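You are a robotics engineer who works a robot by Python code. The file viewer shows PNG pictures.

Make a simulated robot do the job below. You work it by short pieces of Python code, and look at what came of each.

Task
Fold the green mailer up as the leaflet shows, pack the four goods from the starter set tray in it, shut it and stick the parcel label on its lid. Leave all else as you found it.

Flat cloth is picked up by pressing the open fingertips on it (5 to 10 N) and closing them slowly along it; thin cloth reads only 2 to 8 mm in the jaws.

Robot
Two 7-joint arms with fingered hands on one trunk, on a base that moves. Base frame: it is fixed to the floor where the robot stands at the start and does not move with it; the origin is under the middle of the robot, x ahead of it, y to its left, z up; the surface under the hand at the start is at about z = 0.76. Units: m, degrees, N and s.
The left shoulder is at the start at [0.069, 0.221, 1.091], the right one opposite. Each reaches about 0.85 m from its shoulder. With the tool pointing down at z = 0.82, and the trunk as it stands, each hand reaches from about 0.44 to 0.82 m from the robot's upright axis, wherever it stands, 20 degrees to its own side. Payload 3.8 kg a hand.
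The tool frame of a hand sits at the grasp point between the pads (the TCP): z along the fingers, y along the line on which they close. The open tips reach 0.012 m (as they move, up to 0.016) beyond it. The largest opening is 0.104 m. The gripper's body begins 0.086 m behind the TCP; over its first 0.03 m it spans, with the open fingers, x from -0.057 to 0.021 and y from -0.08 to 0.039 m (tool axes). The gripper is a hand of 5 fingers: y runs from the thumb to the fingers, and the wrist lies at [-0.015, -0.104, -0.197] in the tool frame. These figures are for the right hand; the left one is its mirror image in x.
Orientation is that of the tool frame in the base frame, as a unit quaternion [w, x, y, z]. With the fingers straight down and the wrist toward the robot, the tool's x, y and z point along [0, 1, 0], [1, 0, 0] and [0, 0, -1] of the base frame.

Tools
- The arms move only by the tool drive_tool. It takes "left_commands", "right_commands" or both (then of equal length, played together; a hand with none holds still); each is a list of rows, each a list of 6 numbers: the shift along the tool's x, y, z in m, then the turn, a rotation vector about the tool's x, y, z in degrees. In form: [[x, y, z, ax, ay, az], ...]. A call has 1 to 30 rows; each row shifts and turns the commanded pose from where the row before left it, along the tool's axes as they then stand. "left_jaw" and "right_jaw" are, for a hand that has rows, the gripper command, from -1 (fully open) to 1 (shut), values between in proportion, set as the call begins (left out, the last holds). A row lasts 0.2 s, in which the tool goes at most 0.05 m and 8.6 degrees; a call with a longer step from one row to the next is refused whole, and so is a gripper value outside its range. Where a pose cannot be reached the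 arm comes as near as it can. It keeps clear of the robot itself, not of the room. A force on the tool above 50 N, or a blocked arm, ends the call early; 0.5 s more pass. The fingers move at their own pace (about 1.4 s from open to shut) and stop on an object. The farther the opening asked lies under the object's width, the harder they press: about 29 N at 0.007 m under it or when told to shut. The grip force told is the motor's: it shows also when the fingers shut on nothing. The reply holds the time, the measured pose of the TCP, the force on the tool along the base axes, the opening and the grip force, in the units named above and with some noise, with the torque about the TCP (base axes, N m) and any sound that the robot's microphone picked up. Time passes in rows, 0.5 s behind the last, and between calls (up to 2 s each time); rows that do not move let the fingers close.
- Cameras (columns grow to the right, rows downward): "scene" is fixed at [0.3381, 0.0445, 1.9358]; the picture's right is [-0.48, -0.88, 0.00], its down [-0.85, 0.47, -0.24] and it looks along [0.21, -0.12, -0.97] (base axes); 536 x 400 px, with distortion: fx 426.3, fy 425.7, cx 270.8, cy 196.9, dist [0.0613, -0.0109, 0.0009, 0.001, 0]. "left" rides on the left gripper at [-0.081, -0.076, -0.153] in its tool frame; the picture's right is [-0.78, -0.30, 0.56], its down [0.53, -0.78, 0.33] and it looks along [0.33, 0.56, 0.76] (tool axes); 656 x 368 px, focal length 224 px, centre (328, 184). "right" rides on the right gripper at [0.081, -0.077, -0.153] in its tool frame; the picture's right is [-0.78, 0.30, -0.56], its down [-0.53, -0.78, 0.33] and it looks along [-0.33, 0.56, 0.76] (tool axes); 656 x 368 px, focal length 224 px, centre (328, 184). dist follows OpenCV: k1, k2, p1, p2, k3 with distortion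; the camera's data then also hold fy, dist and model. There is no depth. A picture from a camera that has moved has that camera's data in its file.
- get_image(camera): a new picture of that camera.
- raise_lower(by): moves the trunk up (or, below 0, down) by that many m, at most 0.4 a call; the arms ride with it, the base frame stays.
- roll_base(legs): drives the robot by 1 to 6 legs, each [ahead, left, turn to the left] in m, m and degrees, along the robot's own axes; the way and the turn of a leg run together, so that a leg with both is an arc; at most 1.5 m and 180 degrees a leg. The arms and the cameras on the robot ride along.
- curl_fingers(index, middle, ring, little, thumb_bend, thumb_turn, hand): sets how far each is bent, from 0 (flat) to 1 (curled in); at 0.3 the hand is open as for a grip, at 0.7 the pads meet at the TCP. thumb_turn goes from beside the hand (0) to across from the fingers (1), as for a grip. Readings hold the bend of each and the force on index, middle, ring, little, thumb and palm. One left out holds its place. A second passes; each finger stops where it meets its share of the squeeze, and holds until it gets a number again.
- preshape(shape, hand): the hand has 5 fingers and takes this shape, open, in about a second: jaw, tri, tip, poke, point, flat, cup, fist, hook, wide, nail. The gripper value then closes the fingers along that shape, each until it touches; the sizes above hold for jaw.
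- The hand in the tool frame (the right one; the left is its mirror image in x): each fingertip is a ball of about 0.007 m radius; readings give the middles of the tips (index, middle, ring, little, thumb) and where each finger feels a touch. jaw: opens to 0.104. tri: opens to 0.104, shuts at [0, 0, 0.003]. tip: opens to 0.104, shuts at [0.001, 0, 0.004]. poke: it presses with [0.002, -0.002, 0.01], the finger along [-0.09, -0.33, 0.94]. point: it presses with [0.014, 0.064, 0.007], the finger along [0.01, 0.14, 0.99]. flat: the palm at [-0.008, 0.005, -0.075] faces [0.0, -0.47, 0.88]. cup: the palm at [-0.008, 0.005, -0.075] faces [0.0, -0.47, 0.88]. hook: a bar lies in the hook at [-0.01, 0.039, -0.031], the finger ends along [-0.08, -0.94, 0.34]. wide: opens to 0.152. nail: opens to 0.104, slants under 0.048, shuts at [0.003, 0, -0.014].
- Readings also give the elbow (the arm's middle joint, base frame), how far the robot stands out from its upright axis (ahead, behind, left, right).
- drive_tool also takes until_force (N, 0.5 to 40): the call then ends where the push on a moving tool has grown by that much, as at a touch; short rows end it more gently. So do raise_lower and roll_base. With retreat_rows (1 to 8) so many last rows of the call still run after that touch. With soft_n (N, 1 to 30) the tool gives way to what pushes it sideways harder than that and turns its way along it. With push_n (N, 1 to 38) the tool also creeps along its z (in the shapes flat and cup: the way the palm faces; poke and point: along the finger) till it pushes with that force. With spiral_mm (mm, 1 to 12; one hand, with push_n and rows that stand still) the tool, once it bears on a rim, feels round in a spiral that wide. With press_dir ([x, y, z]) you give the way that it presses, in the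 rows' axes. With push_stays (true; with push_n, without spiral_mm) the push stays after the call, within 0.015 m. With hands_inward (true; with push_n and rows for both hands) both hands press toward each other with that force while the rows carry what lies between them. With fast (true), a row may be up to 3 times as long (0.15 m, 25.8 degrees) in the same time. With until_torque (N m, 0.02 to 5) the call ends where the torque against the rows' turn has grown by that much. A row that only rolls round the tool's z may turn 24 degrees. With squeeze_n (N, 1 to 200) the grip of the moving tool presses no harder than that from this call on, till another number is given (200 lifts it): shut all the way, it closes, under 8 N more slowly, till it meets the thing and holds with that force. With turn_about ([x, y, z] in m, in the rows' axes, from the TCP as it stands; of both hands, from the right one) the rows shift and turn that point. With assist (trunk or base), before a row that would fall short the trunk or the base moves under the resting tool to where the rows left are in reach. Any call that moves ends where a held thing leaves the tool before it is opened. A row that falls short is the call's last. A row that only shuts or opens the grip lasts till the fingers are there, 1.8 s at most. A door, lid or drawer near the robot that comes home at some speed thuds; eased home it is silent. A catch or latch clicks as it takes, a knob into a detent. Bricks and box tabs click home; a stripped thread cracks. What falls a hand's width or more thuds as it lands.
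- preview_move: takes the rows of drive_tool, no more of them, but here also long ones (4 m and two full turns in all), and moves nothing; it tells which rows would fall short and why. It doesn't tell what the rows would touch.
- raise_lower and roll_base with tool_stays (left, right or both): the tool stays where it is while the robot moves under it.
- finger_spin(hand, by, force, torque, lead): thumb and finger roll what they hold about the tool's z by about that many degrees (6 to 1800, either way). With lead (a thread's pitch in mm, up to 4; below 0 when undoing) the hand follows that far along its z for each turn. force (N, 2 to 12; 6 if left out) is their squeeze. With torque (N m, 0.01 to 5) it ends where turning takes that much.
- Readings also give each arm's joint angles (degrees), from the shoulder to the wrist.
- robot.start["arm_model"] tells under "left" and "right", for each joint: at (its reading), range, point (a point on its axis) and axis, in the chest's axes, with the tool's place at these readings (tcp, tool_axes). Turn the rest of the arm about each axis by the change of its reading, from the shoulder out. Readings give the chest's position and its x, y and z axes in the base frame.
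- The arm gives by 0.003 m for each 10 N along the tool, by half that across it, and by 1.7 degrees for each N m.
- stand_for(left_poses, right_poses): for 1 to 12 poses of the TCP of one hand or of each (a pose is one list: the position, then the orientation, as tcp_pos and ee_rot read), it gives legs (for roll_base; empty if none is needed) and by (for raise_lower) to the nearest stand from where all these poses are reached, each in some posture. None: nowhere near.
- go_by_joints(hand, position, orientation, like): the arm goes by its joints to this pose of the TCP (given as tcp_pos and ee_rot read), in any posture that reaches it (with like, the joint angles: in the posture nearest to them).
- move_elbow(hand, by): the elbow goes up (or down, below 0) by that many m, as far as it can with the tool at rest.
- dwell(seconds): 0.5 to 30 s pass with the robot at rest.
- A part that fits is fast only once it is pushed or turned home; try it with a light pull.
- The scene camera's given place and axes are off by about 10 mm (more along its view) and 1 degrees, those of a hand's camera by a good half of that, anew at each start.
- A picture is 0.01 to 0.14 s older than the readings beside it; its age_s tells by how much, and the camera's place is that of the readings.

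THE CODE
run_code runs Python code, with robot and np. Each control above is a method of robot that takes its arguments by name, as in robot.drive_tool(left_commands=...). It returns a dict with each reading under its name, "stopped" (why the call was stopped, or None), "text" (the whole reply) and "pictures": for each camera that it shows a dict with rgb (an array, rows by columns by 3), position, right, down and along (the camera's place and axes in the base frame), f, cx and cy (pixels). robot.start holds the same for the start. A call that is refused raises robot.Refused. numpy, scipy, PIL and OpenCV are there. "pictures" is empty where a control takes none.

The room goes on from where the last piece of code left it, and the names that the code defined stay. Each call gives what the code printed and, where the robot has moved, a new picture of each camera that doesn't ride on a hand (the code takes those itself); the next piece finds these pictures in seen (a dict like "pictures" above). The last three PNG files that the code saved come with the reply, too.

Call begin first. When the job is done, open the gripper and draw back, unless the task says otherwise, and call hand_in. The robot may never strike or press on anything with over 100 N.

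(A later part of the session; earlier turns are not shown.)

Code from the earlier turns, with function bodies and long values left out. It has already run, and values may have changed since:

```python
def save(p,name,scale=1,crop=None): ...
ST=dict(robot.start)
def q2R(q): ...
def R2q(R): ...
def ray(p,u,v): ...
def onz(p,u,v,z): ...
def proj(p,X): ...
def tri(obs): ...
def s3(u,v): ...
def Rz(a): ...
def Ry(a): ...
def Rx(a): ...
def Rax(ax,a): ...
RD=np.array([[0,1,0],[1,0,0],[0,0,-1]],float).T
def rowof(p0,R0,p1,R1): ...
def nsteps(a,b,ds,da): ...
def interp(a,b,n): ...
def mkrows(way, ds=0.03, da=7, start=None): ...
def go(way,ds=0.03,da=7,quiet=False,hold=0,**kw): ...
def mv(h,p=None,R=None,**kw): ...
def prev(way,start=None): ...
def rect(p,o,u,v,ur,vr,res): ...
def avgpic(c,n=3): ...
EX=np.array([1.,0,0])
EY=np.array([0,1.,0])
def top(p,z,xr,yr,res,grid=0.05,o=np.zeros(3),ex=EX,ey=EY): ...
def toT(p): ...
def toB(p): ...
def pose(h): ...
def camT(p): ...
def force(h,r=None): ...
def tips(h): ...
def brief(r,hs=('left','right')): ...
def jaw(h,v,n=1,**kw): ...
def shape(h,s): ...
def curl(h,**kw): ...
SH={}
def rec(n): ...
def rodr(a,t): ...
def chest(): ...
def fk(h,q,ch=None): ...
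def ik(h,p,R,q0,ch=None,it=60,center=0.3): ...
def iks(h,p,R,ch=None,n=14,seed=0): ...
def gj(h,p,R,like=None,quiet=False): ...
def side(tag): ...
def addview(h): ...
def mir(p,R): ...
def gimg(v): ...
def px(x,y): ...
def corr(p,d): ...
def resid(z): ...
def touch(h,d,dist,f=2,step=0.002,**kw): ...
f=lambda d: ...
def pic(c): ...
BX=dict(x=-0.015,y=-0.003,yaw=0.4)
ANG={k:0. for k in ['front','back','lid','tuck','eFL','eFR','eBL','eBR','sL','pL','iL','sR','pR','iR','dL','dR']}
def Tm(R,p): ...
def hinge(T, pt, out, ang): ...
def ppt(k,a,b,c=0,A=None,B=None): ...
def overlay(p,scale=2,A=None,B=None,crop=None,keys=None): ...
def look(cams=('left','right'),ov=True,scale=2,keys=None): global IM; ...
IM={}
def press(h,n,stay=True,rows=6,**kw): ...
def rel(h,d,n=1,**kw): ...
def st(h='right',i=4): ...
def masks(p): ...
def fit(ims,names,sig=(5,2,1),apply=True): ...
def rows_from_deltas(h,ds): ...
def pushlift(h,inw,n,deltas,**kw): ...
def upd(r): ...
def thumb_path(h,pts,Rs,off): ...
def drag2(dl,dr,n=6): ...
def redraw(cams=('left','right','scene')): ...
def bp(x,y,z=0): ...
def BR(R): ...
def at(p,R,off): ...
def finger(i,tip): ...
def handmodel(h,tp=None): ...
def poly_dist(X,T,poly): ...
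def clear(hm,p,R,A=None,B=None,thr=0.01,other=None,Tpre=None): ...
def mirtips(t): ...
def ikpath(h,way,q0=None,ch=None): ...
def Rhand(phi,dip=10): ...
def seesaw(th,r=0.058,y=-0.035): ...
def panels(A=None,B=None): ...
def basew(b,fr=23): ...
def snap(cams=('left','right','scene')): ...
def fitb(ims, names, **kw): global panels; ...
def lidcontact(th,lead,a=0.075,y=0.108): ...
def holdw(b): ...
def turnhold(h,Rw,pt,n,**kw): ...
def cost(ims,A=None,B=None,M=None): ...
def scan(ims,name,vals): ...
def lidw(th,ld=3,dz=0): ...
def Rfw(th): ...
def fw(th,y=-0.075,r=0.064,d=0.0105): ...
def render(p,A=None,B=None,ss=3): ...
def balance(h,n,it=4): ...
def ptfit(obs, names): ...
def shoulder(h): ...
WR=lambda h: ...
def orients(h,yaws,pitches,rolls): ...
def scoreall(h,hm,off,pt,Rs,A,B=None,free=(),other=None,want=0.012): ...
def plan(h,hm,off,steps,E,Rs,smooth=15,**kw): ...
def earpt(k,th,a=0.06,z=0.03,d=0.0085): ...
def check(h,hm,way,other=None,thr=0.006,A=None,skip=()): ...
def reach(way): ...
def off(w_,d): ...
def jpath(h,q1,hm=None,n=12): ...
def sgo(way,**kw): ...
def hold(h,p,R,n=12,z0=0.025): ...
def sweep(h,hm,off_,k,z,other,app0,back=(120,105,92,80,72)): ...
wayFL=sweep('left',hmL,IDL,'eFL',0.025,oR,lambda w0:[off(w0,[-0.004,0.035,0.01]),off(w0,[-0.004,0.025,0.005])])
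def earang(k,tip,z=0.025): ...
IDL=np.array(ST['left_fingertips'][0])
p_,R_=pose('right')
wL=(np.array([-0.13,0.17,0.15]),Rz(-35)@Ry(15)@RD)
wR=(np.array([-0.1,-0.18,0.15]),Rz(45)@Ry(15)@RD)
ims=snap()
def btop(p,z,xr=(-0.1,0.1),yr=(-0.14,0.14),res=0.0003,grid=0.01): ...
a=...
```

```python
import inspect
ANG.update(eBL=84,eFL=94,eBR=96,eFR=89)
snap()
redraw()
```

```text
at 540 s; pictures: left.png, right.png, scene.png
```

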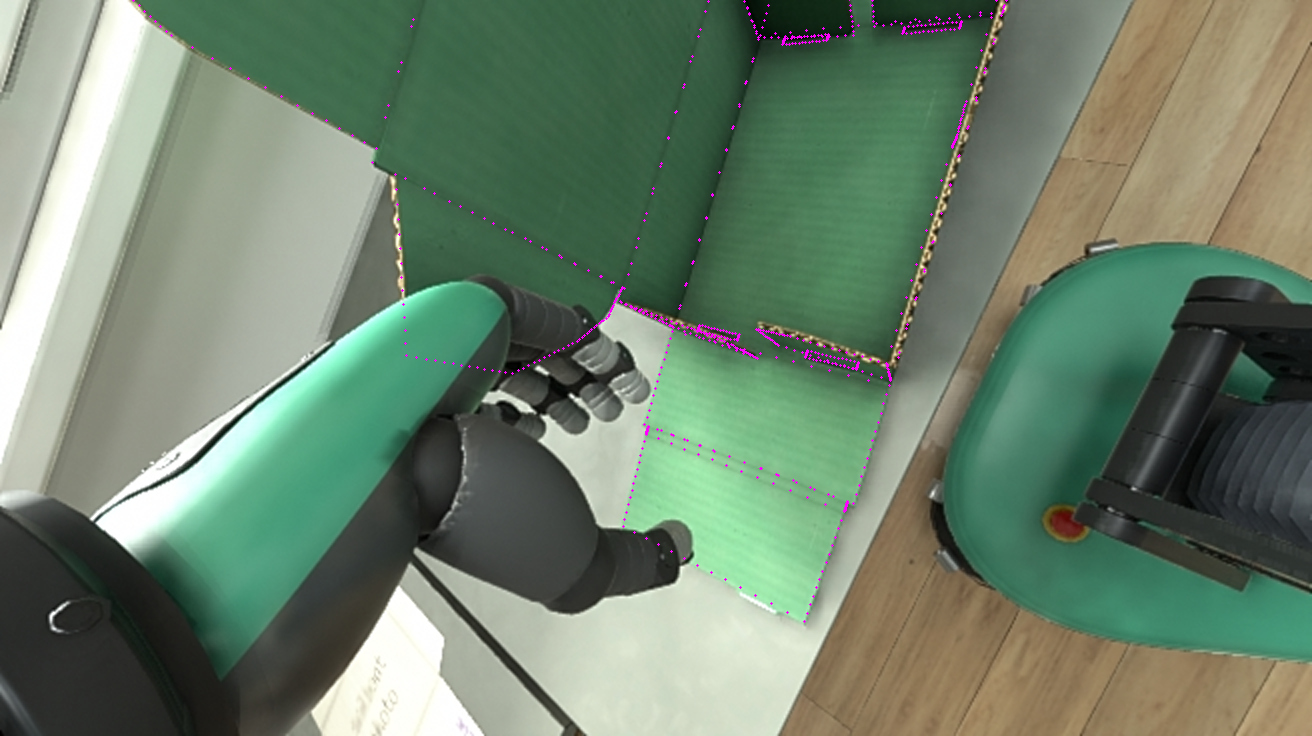

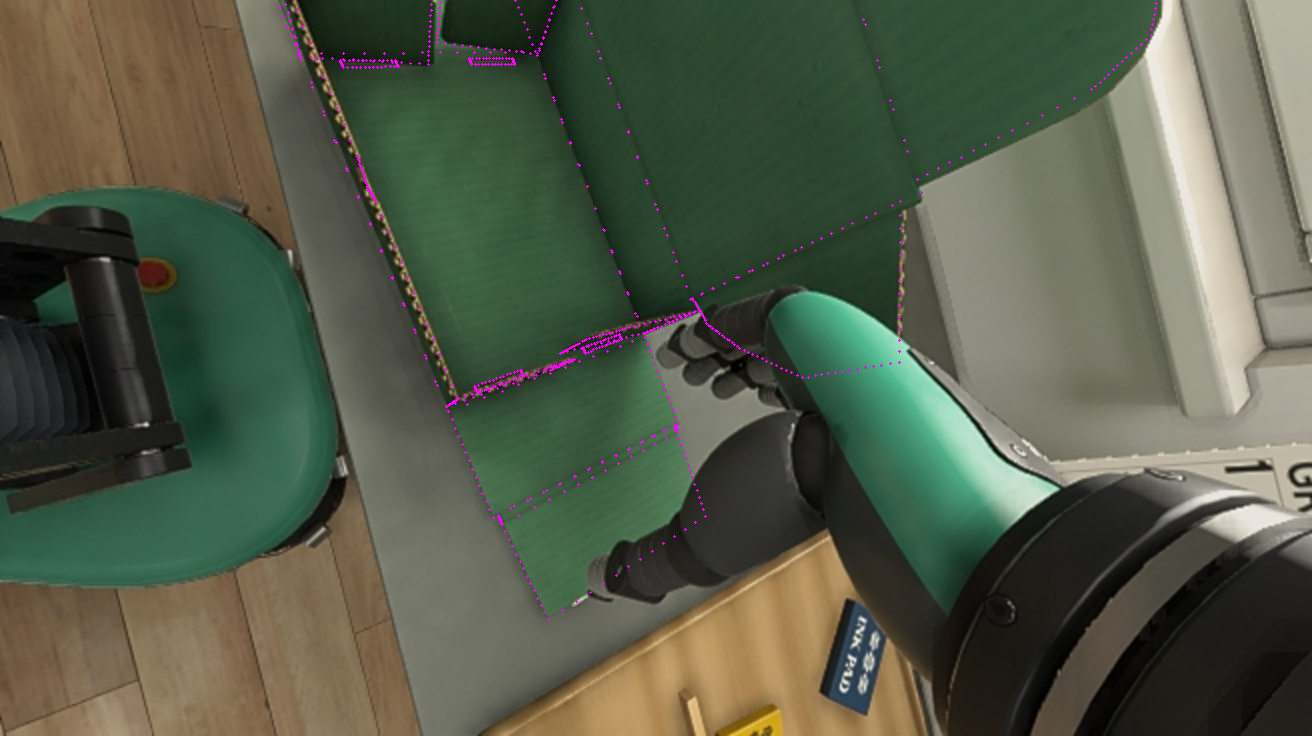

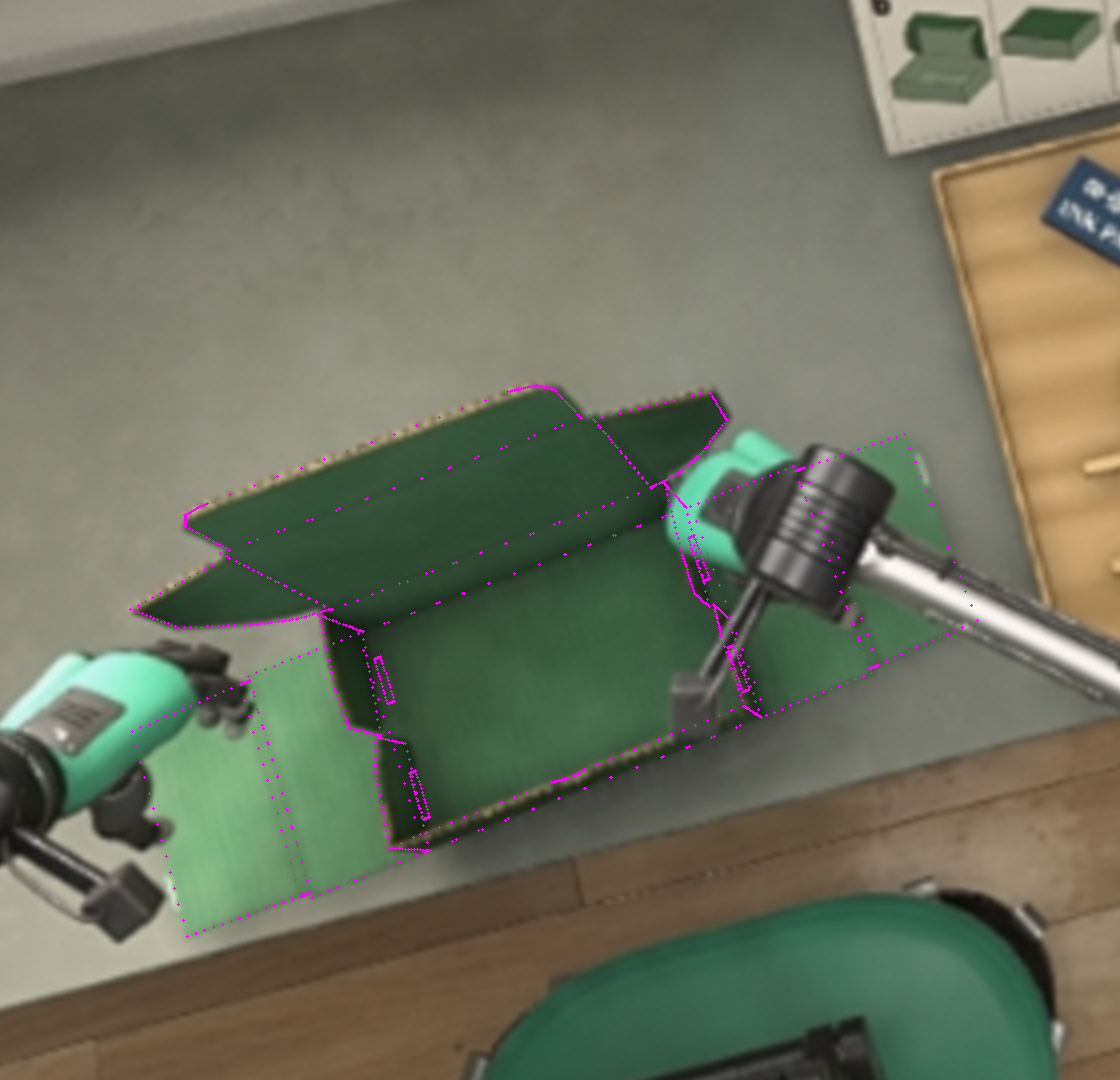

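```python
for k,v in SH.items(): print(k, np.round(np.array(v,float),3).tolist() if not isinstance(v,dict) else v)
print([k for k in ST])
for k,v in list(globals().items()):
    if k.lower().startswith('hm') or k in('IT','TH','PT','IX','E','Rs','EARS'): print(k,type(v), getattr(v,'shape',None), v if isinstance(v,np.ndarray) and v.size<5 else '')
```

```text
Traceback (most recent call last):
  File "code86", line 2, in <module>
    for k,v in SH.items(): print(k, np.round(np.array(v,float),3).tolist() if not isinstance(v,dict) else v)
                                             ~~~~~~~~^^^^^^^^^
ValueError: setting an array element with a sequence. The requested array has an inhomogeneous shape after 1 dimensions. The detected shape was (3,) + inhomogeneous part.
at 540 s; pictures: none, as the robot has not moved
```

```python
for k,v in SH.items():
    try: print(k, np.round(np.array(v,float),3).tolist())
    except Exception as e: print(k,'handmodel', type(v))
print([k for k in ST])
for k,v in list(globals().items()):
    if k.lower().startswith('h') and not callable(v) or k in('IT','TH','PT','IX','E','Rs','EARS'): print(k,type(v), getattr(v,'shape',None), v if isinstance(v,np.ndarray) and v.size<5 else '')
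for k in ST:
    if 'left' in k: print(k,ST[k])
```

```text
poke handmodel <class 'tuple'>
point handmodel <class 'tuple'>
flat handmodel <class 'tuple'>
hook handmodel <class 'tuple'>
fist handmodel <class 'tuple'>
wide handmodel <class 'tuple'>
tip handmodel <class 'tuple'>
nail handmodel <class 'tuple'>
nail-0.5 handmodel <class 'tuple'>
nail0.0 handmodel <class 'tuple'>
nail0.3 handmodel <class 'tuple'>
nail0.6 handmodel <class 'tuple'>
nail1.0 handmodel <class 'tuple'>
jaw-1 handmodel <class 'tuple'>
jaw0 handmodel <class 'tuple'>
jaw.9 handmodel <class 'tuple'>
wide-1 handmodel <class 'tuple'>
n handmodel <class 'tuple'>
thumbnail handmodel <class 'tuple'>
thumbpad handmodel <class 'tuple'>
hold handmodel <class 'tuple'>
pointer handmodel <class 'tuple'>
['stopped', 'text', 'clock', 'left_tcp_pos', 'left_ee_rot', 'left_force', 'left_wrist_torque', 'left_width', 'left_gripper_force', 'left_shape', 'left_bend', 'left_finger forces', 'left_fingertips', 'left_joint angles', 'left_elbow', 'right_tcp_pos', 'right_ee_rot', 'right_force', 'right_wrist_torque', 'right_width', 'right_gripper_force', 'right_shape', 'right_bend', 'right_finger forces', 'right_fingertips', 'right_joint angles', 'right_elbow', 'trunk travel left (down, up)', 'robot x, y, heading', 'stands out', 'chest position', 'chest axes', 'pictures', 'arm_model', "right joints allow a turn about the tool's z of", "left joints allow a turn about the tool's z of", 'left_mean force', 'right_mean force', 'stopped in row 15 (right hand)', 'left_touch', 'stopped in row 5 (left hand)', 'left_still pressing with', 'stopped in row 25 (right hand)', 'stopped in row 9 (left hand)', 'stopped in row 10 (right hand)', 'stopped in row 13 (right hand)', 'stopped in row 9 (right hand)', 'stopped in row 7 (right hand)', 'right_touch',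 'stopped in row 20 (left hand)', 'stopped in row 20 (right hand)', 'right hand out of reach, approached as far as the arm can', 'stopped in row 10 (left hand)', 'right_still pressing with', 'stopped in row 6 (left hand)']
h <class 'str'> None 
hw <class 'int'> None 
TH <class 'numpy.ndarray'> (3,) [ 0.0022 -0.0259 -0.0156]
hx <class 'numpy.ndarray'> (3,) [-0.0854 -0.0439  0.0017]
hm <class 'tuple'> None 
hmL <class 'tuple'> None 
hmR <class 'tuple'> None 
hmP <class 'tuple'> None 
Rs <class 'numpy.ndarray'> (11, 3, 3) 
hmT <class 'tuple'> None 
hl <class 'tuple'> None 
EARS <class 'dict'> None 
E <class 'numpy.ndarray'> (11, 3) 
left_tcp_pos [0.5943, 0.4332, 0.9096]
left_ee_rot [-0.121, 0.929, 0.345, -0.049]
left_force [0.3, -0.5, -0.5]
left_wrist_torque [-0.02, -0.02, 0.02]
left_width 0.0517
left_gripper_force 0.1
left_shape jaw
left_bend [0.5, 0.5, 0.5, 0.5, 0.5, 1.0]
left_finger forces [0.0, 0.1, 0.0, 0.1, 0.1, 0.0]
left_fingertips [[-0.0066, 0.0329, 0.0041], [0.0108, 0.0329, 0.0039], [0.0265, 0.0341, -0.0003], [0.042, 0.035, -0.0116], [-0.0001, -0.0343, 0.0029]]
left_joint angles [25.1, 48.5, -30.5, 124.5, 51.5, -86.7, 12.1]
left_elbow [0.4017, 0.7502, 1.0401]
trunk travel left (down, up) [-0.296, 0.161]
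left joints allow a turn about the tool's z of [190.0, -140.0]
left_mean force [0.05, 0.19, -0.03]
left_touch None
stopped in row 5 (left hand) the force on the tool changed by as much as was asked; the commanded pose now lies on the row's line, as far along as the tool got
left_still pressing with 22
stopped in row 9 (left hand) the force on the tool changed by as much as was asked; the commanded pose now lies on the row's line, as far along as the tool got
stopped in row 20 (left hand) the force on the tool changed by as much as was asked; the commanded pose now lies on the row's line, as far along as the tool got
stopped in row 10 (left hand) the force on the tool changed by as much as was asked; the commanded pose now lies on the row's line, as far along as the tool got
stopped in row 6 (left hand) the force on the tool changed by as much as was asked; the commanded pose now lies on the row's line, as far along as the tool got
at 540 s; pictures: none, as the robot has not moved
```

```python
jaw('right',-0.3,n=3)
hmR=handmodel('right'); print(ST['right_fingertips'])
RH=BR(Rz(87)@RD); pH=bp(-0.01,-0.04,0.012)
wayR=[(bp(-0.01,-0.10,0.15),BR(Rz(70)@Ry(5)@RD)),(pH+[0,0,0.11],RH),(pH+[0,0,0.018],RH)]
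print(check('right',hmR,wayR),reach({'right':wayR}),clear(hmR,pH,RH,thr=0.03))
for k in ['poke','point','pointer']:
    m=SH[k]; print(k,[ (t,m[0][m[2]==t][-1].round(3).tolist()) for t in ['indextip','middletip','thumbtip']])
```

```text
[[0.0061, 0.0414, 0.004], [-0.0118, 0.0406, 0.0041], [-0.0268, 0.0424, 0.0002], [-0.0426, 0.0435, -0.0133], [0.0001, -0.0415, 0.0026]]
True True [(-2, 'base', 'indextip'), (-2, 'base', 'middletip'), (-1, 'base', 'thumbtip'), (0, 'table', 'indextip'), (0, 'table', 'middletip'), (0, 'table', 'thumbtip'), (2, 'base', 'ringtip'), (4, 'table', 'ringtip'), (14, 'base', 'index'), (14, 'base', 'middle'), (15, 'base', 'thumb'), (15, 'eFR', 'thumb'), (15, 'table', 'index'), (16, 'base', 'littletip'), (16, 'table', 'middle'), (17, 'eBR', 'thumb'), (17, 'eBR', 'thumbtip'), (17, 'table', 'littletip'), (17, 'table', 'thumb'), (18, 'base', 'ring'), (18, 'eFR', 'thumbtip'), (20, 'table', 'ring'), (28, 'sR', 'thumbtip'), (29, 'sR', 'thumb')]
Traceback (most recent call last):
  File "code88", line 8, in <module>
    m=SH[k]; print(k,[ (t,m[0][m[2]==t][-1].round(3).tolist()) for t in ['indextip','middletip','thumbtip']])
                          ~~~~~~~~~~~~~^^^^
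TypeError: 'float' object is not subscriptable
at 542 s; pictures: scene
```

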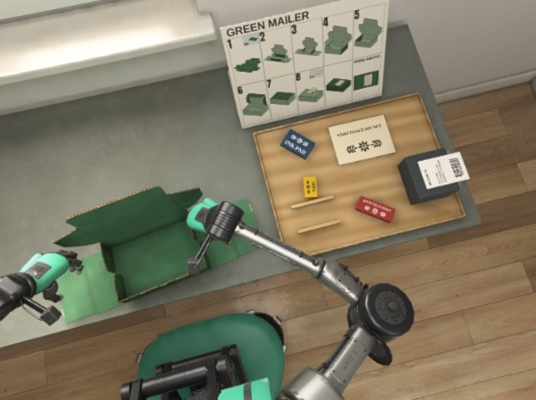

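```python
for k in SH: print(k,SH[k])
go({'right':wayR[:2]},ds=0.025,quiet=True,hold=1)
go({'right':wayR[2:]},ds=0.015,quiet=True,hold=1)
r=touch('right',[0,0,-1],0.028,2,0.0015); r=press('right',16); balance('right',16); brief(ST,['right']); print(ST['right_finger forces'])
```

```text
poke ([0.69, 0.9, 0.93, 0.92, 1.0, 0.93], array([[ 0.0017,  0.004 ,  0.004 ],
       [-0.008 , -0.0041, -0.0428],
       [-0.0248, -0.007 , -0.0524],
       [-0.0382, -0.0083, -0.0556],
       [ 0.0124,  0.0001, -0.0365]]), 0.0002)
point ([0.26, 0.96, 0.98, 0.96, 1.0, 0.57], array([[ 0.0143,  0.0674, -0.0013],
       [-0.0093, -0.0085, -0.0505],
       [-0.0247, -0.0099, -0.0599],
       [-0.0377, -0.0098, -0.0619],
       [ 0.0193,  0.0339, -0.0265]]), 0.0002)
flat ([0.06, 0.05, 0.04, 0.15, 0.75, 0.24], array([[ 0.0108,  0.0896, -0.0179],
       [-0.0116,  0.0998, -0.0127],
       [-0.0332,  0.0928, -0.0194],
       [-0.0547,  0.0671, -0.0275],
       [ 0.0472,  0.0516, -0.0452]]), 0.0958)
hook ([0.56, 0.48, 0.56, 0.6, 0.75, 0.14], array([[ 0.0072,  0.0359, -0.0143],
       [-0.01  ,  0.0408, -0.0077],
       [-0.027 ,  0.0332, -0.0156],
       [-0.0482,  0.0267, -0.0282],
       [ 0.0481,  0.0498, -0.0411]]), 0.0402)
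fist ([0.97, 0.96, 0.96, 0.96, 0.0, 0.35], array([[ 0.006 , -0.0037, -0.0537],
       [-0.0085, -0.008 , -0.052 ],
       [-0.0251, -0.0114, -0.057 ],
       [-0.0376, -0.0104, -0.0614],
       [ 0.0309,  0.031 , -0.0209]]), 0.0)
wide ([0.19, 0.21, 0.17, 0.14, 0.0, 0.83], array([[ 0.0053,  0.0768, -0.0108],
       [-0.0114,  0.076 , -0.0087],
       [-0.0285,  0.0777, -0.0142],
       [-0.0465,  0.0691, -0.028 ],
       [ 0.0019, -0.0812, -0.0123]]), 0.1262)
tip ([0.3, 0.9, 0.91, 0.92, 0.34, 0.98], array([[ 0.    ,  0.058 ,  0.002 ],
       [-0.0083, -0.0018, -0.043 ],
       [-0.0246, -0.0071, -0.0491],
       [-0.037 , -0.008 , -0.0551],
       [ 0.0005, -0.0607,  0.001 ]]), 0.0982)
nail ([0.3, 0.93, 0.95, 0.96, 0.34, 0.97], array([[ 0.    ,  0.058 ,  0.002 ],
       [-0.0088, -0.0034, -0.0472],
       [-0.025 , -0.0071, -0.0555],
       [-0.0364, -0.0085, -0.0623],
       [ 0.0011, -0.0587,  0.0018]]), 0.0977)
nail-0.5 ([0.4, 0.93, 0.95, 0.96, 0.4, 0.99], array([[ 0.    ,  0.0448,  0.0037],
       [-0.0088, -0.0034, -0.0472],
       [-0.025 , -0.0071, -0.0555],
       [-0.0364, -0.0085, -0.0623],
       [ 0.0002, -0.0467,  0.0026]]), 0.077)
nail0.0 ([0.57, 0.93, 0.95, 0.96, 0.38, 1.0], array([[-0.0001,  0.0326, -0.0102],
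       [-0.0078, -0.0034, -0.0477],
       [-0.025 , -0.0071, -0.0555],
       [-0.0364, -0.0085, -0.0623],
       [-0.0001, -0.032 , -0.0101]]), 0.0537)
nail0.3 ([0.67, 0.93, 0.95, 0.96, 0.46, 1.0], array([[ 0.0024,  0.0248, -0.0144],
       [-0.0078, -0.0039, -0.0475],
       [-0.025 , -0.0071, -0.0555],
       [-0.0359, -0.0082, -0.0619],
       [ 0.0022, -0.0259, -0.0149]]), 0.0358)
nail0.6 ([0.73, 0.93, 0.95, 0.96, 0.5, 1.0], array([[ 0.003 ,  0.0145, -0.0145],
       [-0.0084, -0.0037, -0.048 ],
       [-0.0253, -0.0067, -0.0559],
       [-0.0369, -0.0086, -0.0618],
       [ 0.0019, -0.0169, -0.0165]]), 0.0195)
nail1.0 ([0.76, 0.93, 0.95, 0.96, 0.51, 1.0], array([[ 0.0034,  0.0038, -0.0133],
       [-0.0084, -0.004 , -0.0478],
       [-0.0257, -0.0066, -0.0548],
       [-0.0367, -0.0075, -0.061 ],
       [ 0.0025, -0.0069, -0.0155]]), 0.0)
jaw-1 ([0.32, 0.3, 0.3, 0.33, 0.33, 0.97], array([[ 0.006 ,  0.0553,  0.0038],
       [-0.0112,  0.0589,  0.0044],
       [-0.0282,  0.0591, -0.0004],
       [-0.0419,  0.0534, -0.0185],
       [-0.0004, -0.0599,  0.001 ]]), 0.098)
jaw0 ([0.51, 0.5, 0.5, 0.5, 0.5, 1.0], array([[ 0.0063,  0.0327,  0.0027],
       [-0.011 ,  0.0329,  0.004 ],
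       [-0.0288,  0.0346,  0.    ],
       [-0.0419,  0.0356, -0.0119],
       [ 0.0004, -0.0334,  0.0029]]), 0.0509)
jaw.9 ([0.7, 0.69, 0.68, 0.68, 0.66, 1.0], array([[ 0.0068,  0.0077,  0.004 ],
       [-0.0118,  0.0088,  0.0037],
       [-0.0283,  0.0102,  0.0002],
       [-0.0424,  0.0122, -0.0125],
       [ 0.0016, -0.0093,  0.0025]]), 0.0064)
wide-1 ([0.14, 0.16, 0.13, 0.0, 0.0, 1.0], array([[ 0.006 ,  0.0811, -0.0138],
       [-0.0115,  0.0824, -0.0136],
       [-0.0279,  0.0845, -0.0177],
       [-0.0448,  0.0774, -0.0383],
       [ 0.0002, -0.084 , -0.015 ]]), 0.1513)
n ([0.68, 0.93, 0.95, 0.96, 0.46, 1.0], array([[ 0.0018,  0.0241, -0.0129],
       [-0.0088, -0.0041, -0.0483],
       [-0.0263, -0.0069, -0.0563],
       [-0.0357, -0.0079, -0.062 ],
       [ 0.0019, -0.0259, -0.0155]]), 0.0365)
thumbnail ([0.87, 0.93, 0.95, 0.96, 0.46, 1.0], array([[ 0.0059, -0.0057, -0.0363],
       [-0.0091, -0.0046, -0.047 ],
       [-0.025 , -0.0071, -0.0558],
       [-0.0358, -0.0085, -0.0619],
       [ 0.0011, -0.0253, -0.0146]]), 0.0147)
thumbpad ([0.8, 0.93, 0.95, 0.96, 0.58, 1.0], array([[ 0.0039, -0.0133, -0.0139],
       [-0.0088, -0.0041, -0.0483],
       [-0.0252, -0.0071, -0.0549],
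       [-0.0378, -0.0079, -0.0618],
       [ 0.0004, -0.0262,  0.0025]]), 0.0064)
hold ([0.03, 0.0, 0.0, 0.29, 0.71, 0.0], array([[ 0.0108,  0.094 , -0.0221],
       [-0.0104,  0.1057, -0.0206],
       [-0.0322,  0.0978, -0.0234],
       [-0.048 ,  0.0555, -0.0192],
       [ 0.0406,  0.0559, -0.0469]]), 0.0385)
pointer ([0.13, 0.93, 0.94, 0.96, 1.0, 0.97], array([[ 0.0093,  0.0827, -0.0099],
       [-0.009 , -0.0037, -0.0466],
       [-0.0254, -0.0074, -0.0539],
       [-0.0363, -0.008 , -0.061 ],
       [ 0.0082, -0.0024, -0.0395]]), 0.0745)
right p [-0.1064 -0.0545  0.0131] F [-3.9 -1.3 15.2] w 0.068 g 0.0 ff [0.7, 8.4, 0.1, 0.0, 5.5, 0.0] j [42, 36, -62, 89, 82, -61, -60]
[0.7, 8.4, 0.1, 0.0, 5.5, 0.0]
at 551 s; pictures: scene
```

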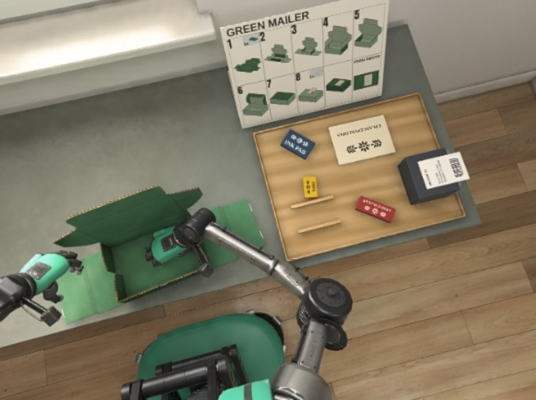

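```python
mv('left',pose('left')[0]+[-0.01,0.04,0.0],quiet=True)
shape('left','point'); robot.dwell(seconds=0.6); r=jaw if 0 else None
upd(robot.dwell(seconds=0.5))
hmL=handmodel('left'); PT=np.array(ST['left_fingertips'][0]); print(ST['left_fingertips'])
oth=(handmodel('right'),*pose('right'))
E,Rs=orients('left',range(0,101,15),range(-45,61,15),range(-45,46,15))
TT=[62,82,100,117,135]
way=plan('left',hmL,PT,[(earpt('eBL',t,z=0.04),{'eBL':max(t,84)}) for t in TT],E,Rs,free=[('eBL','indextip')],other=oth)
```

```text
[[-0.0141, 0.0633, -0.0007], [0.0105, -0.0074, -0.0579], [0.0251, -0.0096, -0.0631], [0.0372, -0.0102, -0.0655], [-0.0166, 0.0308, -0.0271]]
[0, 30, 45]:34 [0, 30, 45]:14 [0, 30, 45]:12 [0, 30, 45]:9 [0, 30, 45]:5 cost 4.7
at 556 s; pictures: scene
```

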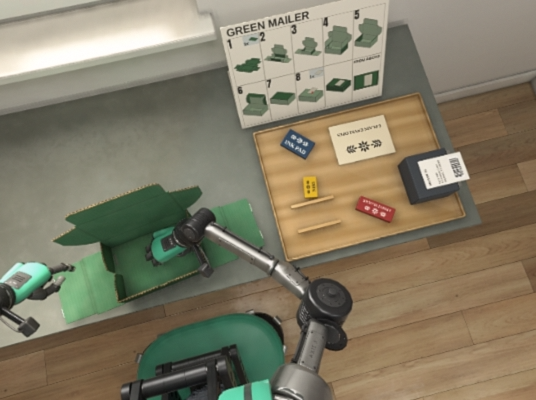

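```python
print(clear(hmL,*way[-1],A={'eBL':135},thr=0.015,other=oth))
E,Rs=orients('left',range(-30,61,10),range(0,61,10),range(20,71,10))
way=plan('left',hmL,PT,[(earpt('eBL',t,z=0.04),{'eBL':max(t,84)}) for t in TT],E,Rs,free=[('eBL','indextip')],other=oth)
print(clear(hmL,*way[-1],A={'eBL':135},thr=0.015,other=oth))
app=[off(way[0],[-0.02,0.07,0.06]),off(way[0],[0,0.015,0.005]),way[0]]
print(check('left',hmL,app,oth),reach({'left':app+way}))
```

```text
[(1, 'eBL', 'indextip'), (5, 'eBL', 'index'), (10, 'eFL', 'middle'), (13, 'eFL', 'middletip')]
[-30, 50, 40]:34 [-30, 50, 40]:14 [-30, 50, 40]:12 [-30, 50, 40]:12 [-30, 60, 40]:8 cost 2.6
[(1, 'eBL', 'indextip'), (9, 'eBL', 'index'), (11, 'eFL', 'ring')]
True True
at 556 s; pictures: scene
```

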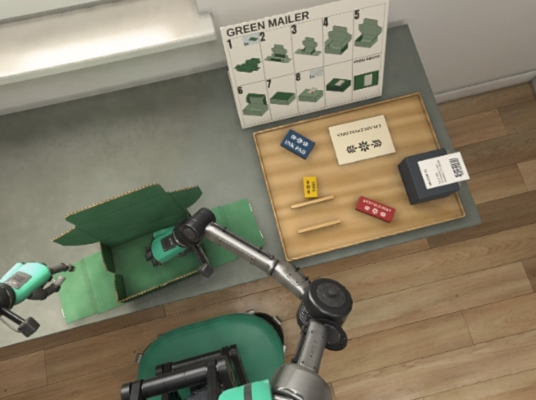

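```python
go({'left':app[:1]},ds=0.02,da=5,quiet=True,hold=1)
go({'left':app[1:2]},ds=0.012,quiet=True,hold=1); print(pose('left')[0]-app[1][0])
r=go({'left':app[2:]},ds=0.006,quiet=True,until_force=2.5); st('left',0)
assert not r['stopped']
go({'left':way[1:]},ds=0.008,da=4,quiet=True,hold=2); st('left',0)
ANG['eBL']=133
snap(); redraw()
```

```text
[ 0.0009 -0.0001 -0.0003]
left tip [-0.0969  0.139   0.0428] F [ 1.6 -0.6  0. ] ff [0.1, 0.0, 0.1, 0.0, 0.1, 0.0] touch None 
left tip [-0.0858  0.0683  0.0436] F [-1.8  1.4  0.1] ff [0.8, 0.0, 0.0, 0.0, 0.0, 0.0] touch [[-0.0179, 0.0685, 0.0043], None, None, None, None]
at 567 s; pictures: scene, left.png, right.png, scene.png
```

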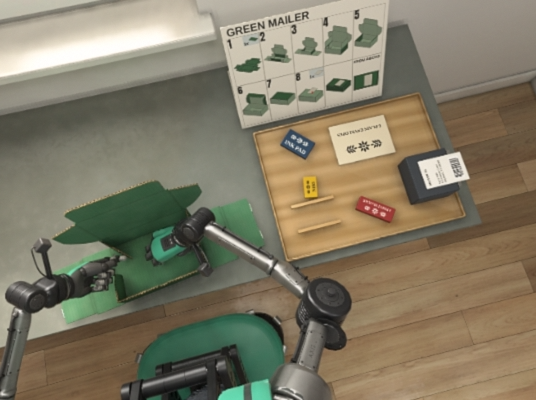

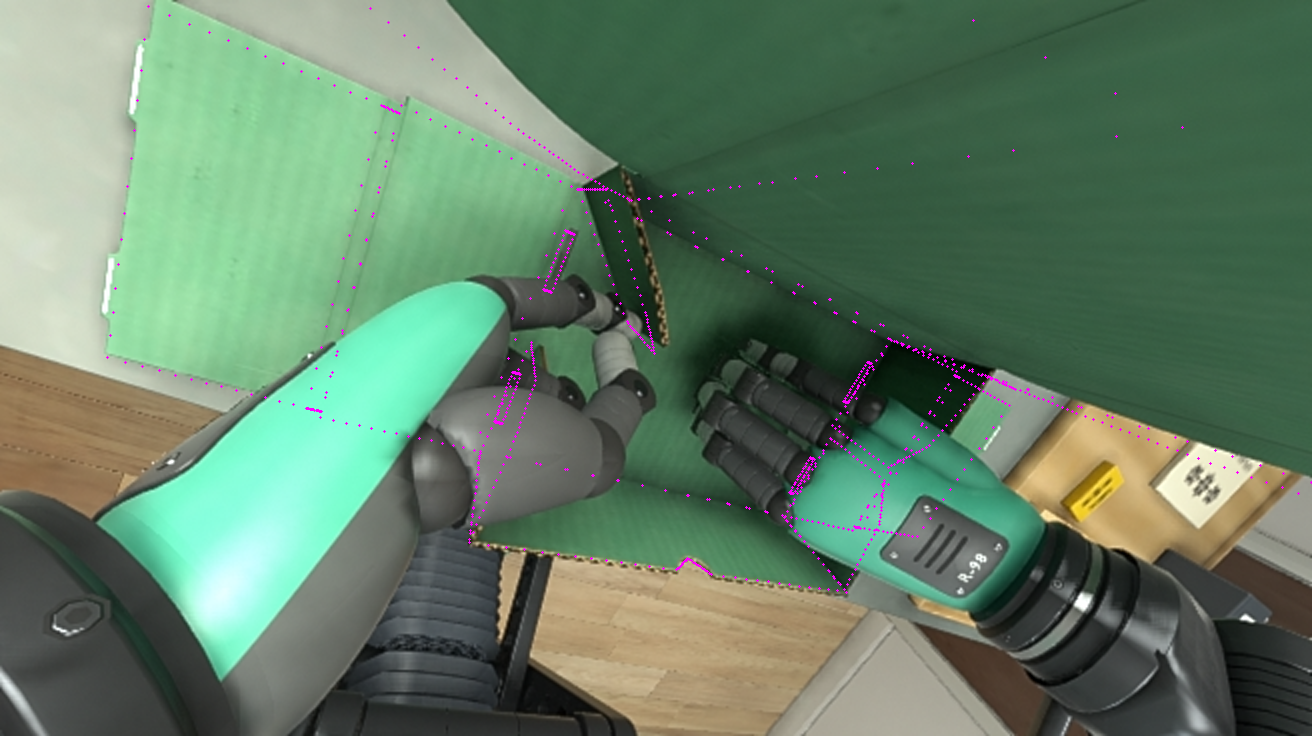

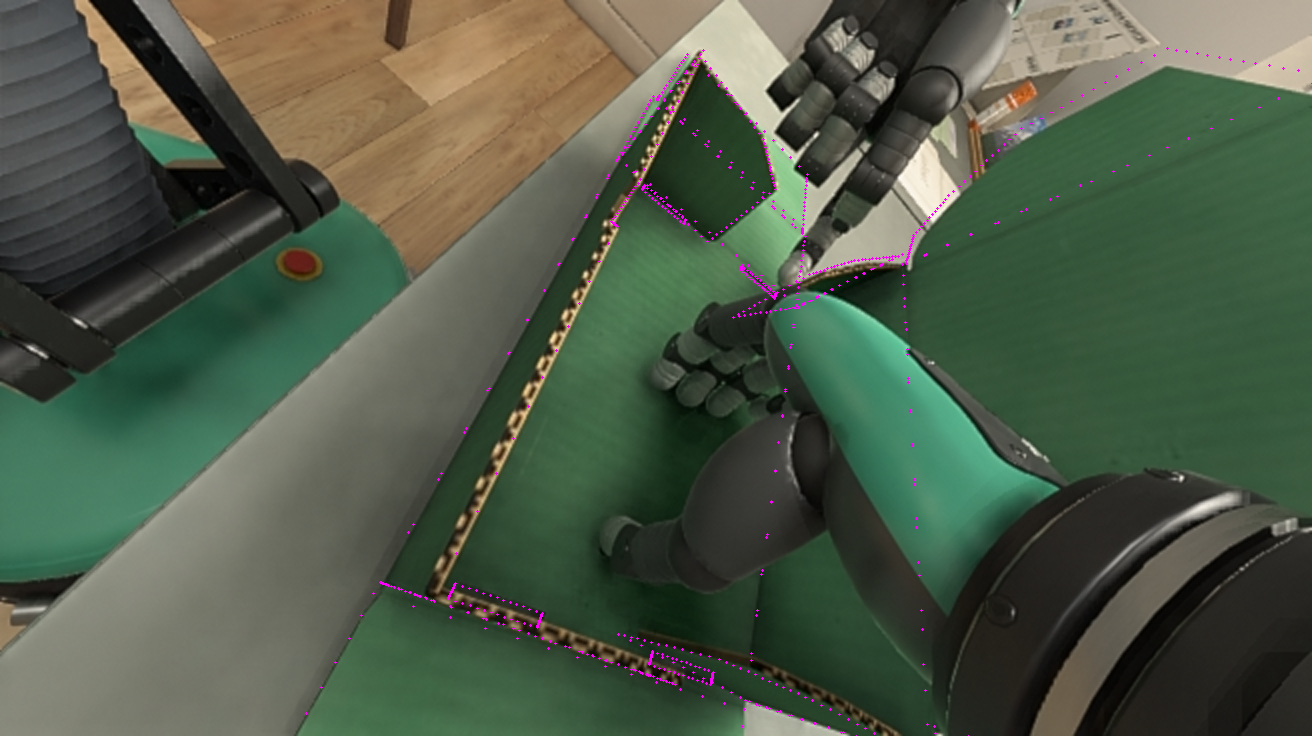

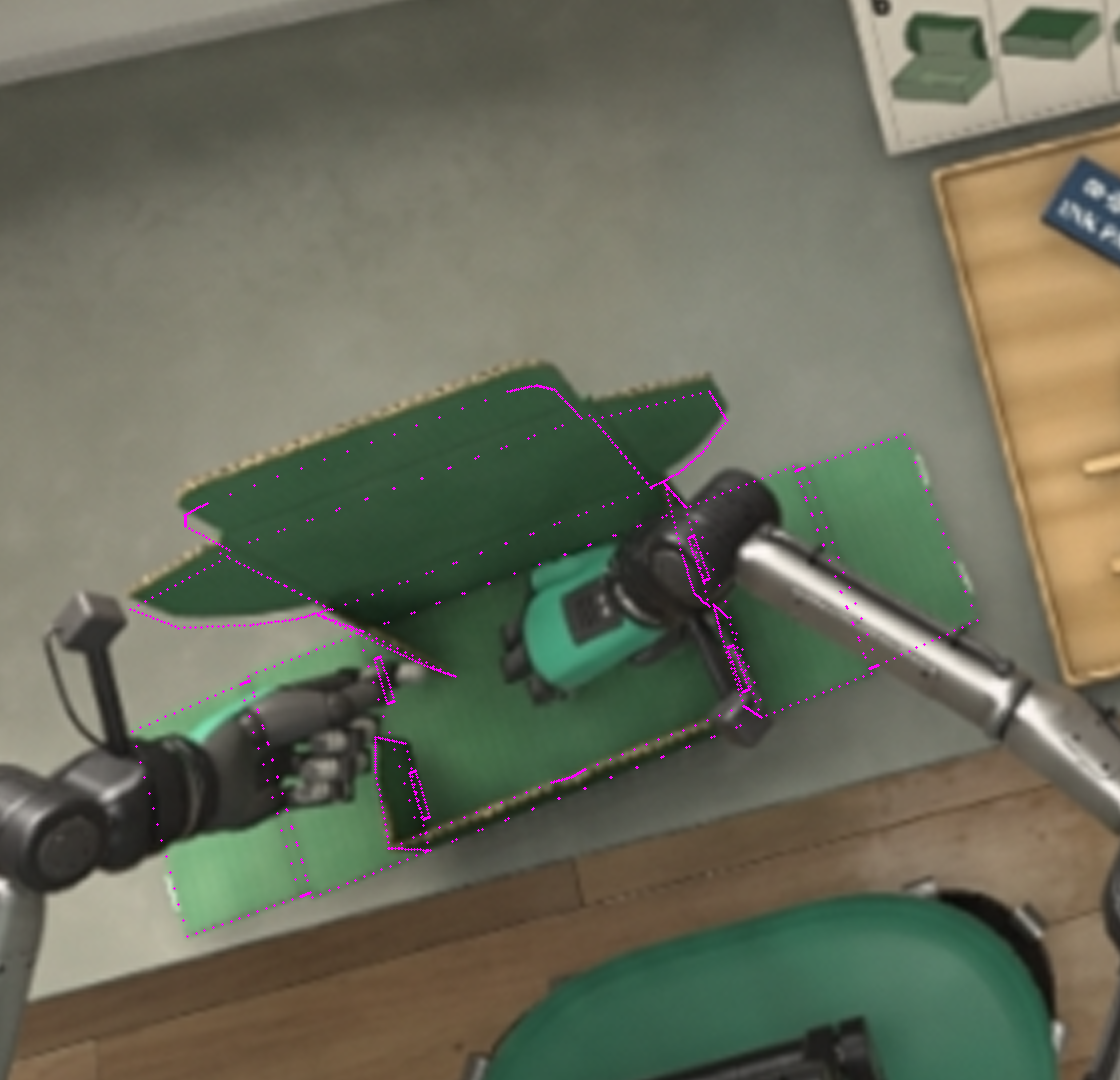

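```python
go({'left':way[-2::-1]},ds=0.01,da=4,quiet=True,hold=1)
go({'left':app[1::-1]},ds=0.02,da=5,quiet=True,hold=2)
ANG['eBL']=92
sgo({'left':[(np.array([-0.14,0.185,0.15]),Rz(-35)@Ry(15)@RD)]},quiet=True,hold=1)
snap(); fit([IM['left'],IM['right'],IM['scene']],['x','y','yaw','back','lid']); redraw()
```

```text
{'x': -0.1041, 'y': -0.013, 'yaw': 8.0, 'back': 84.8, 'lid': -2.1}
at 574 s; pictures: scene, left.png, right.png, scene.png
```

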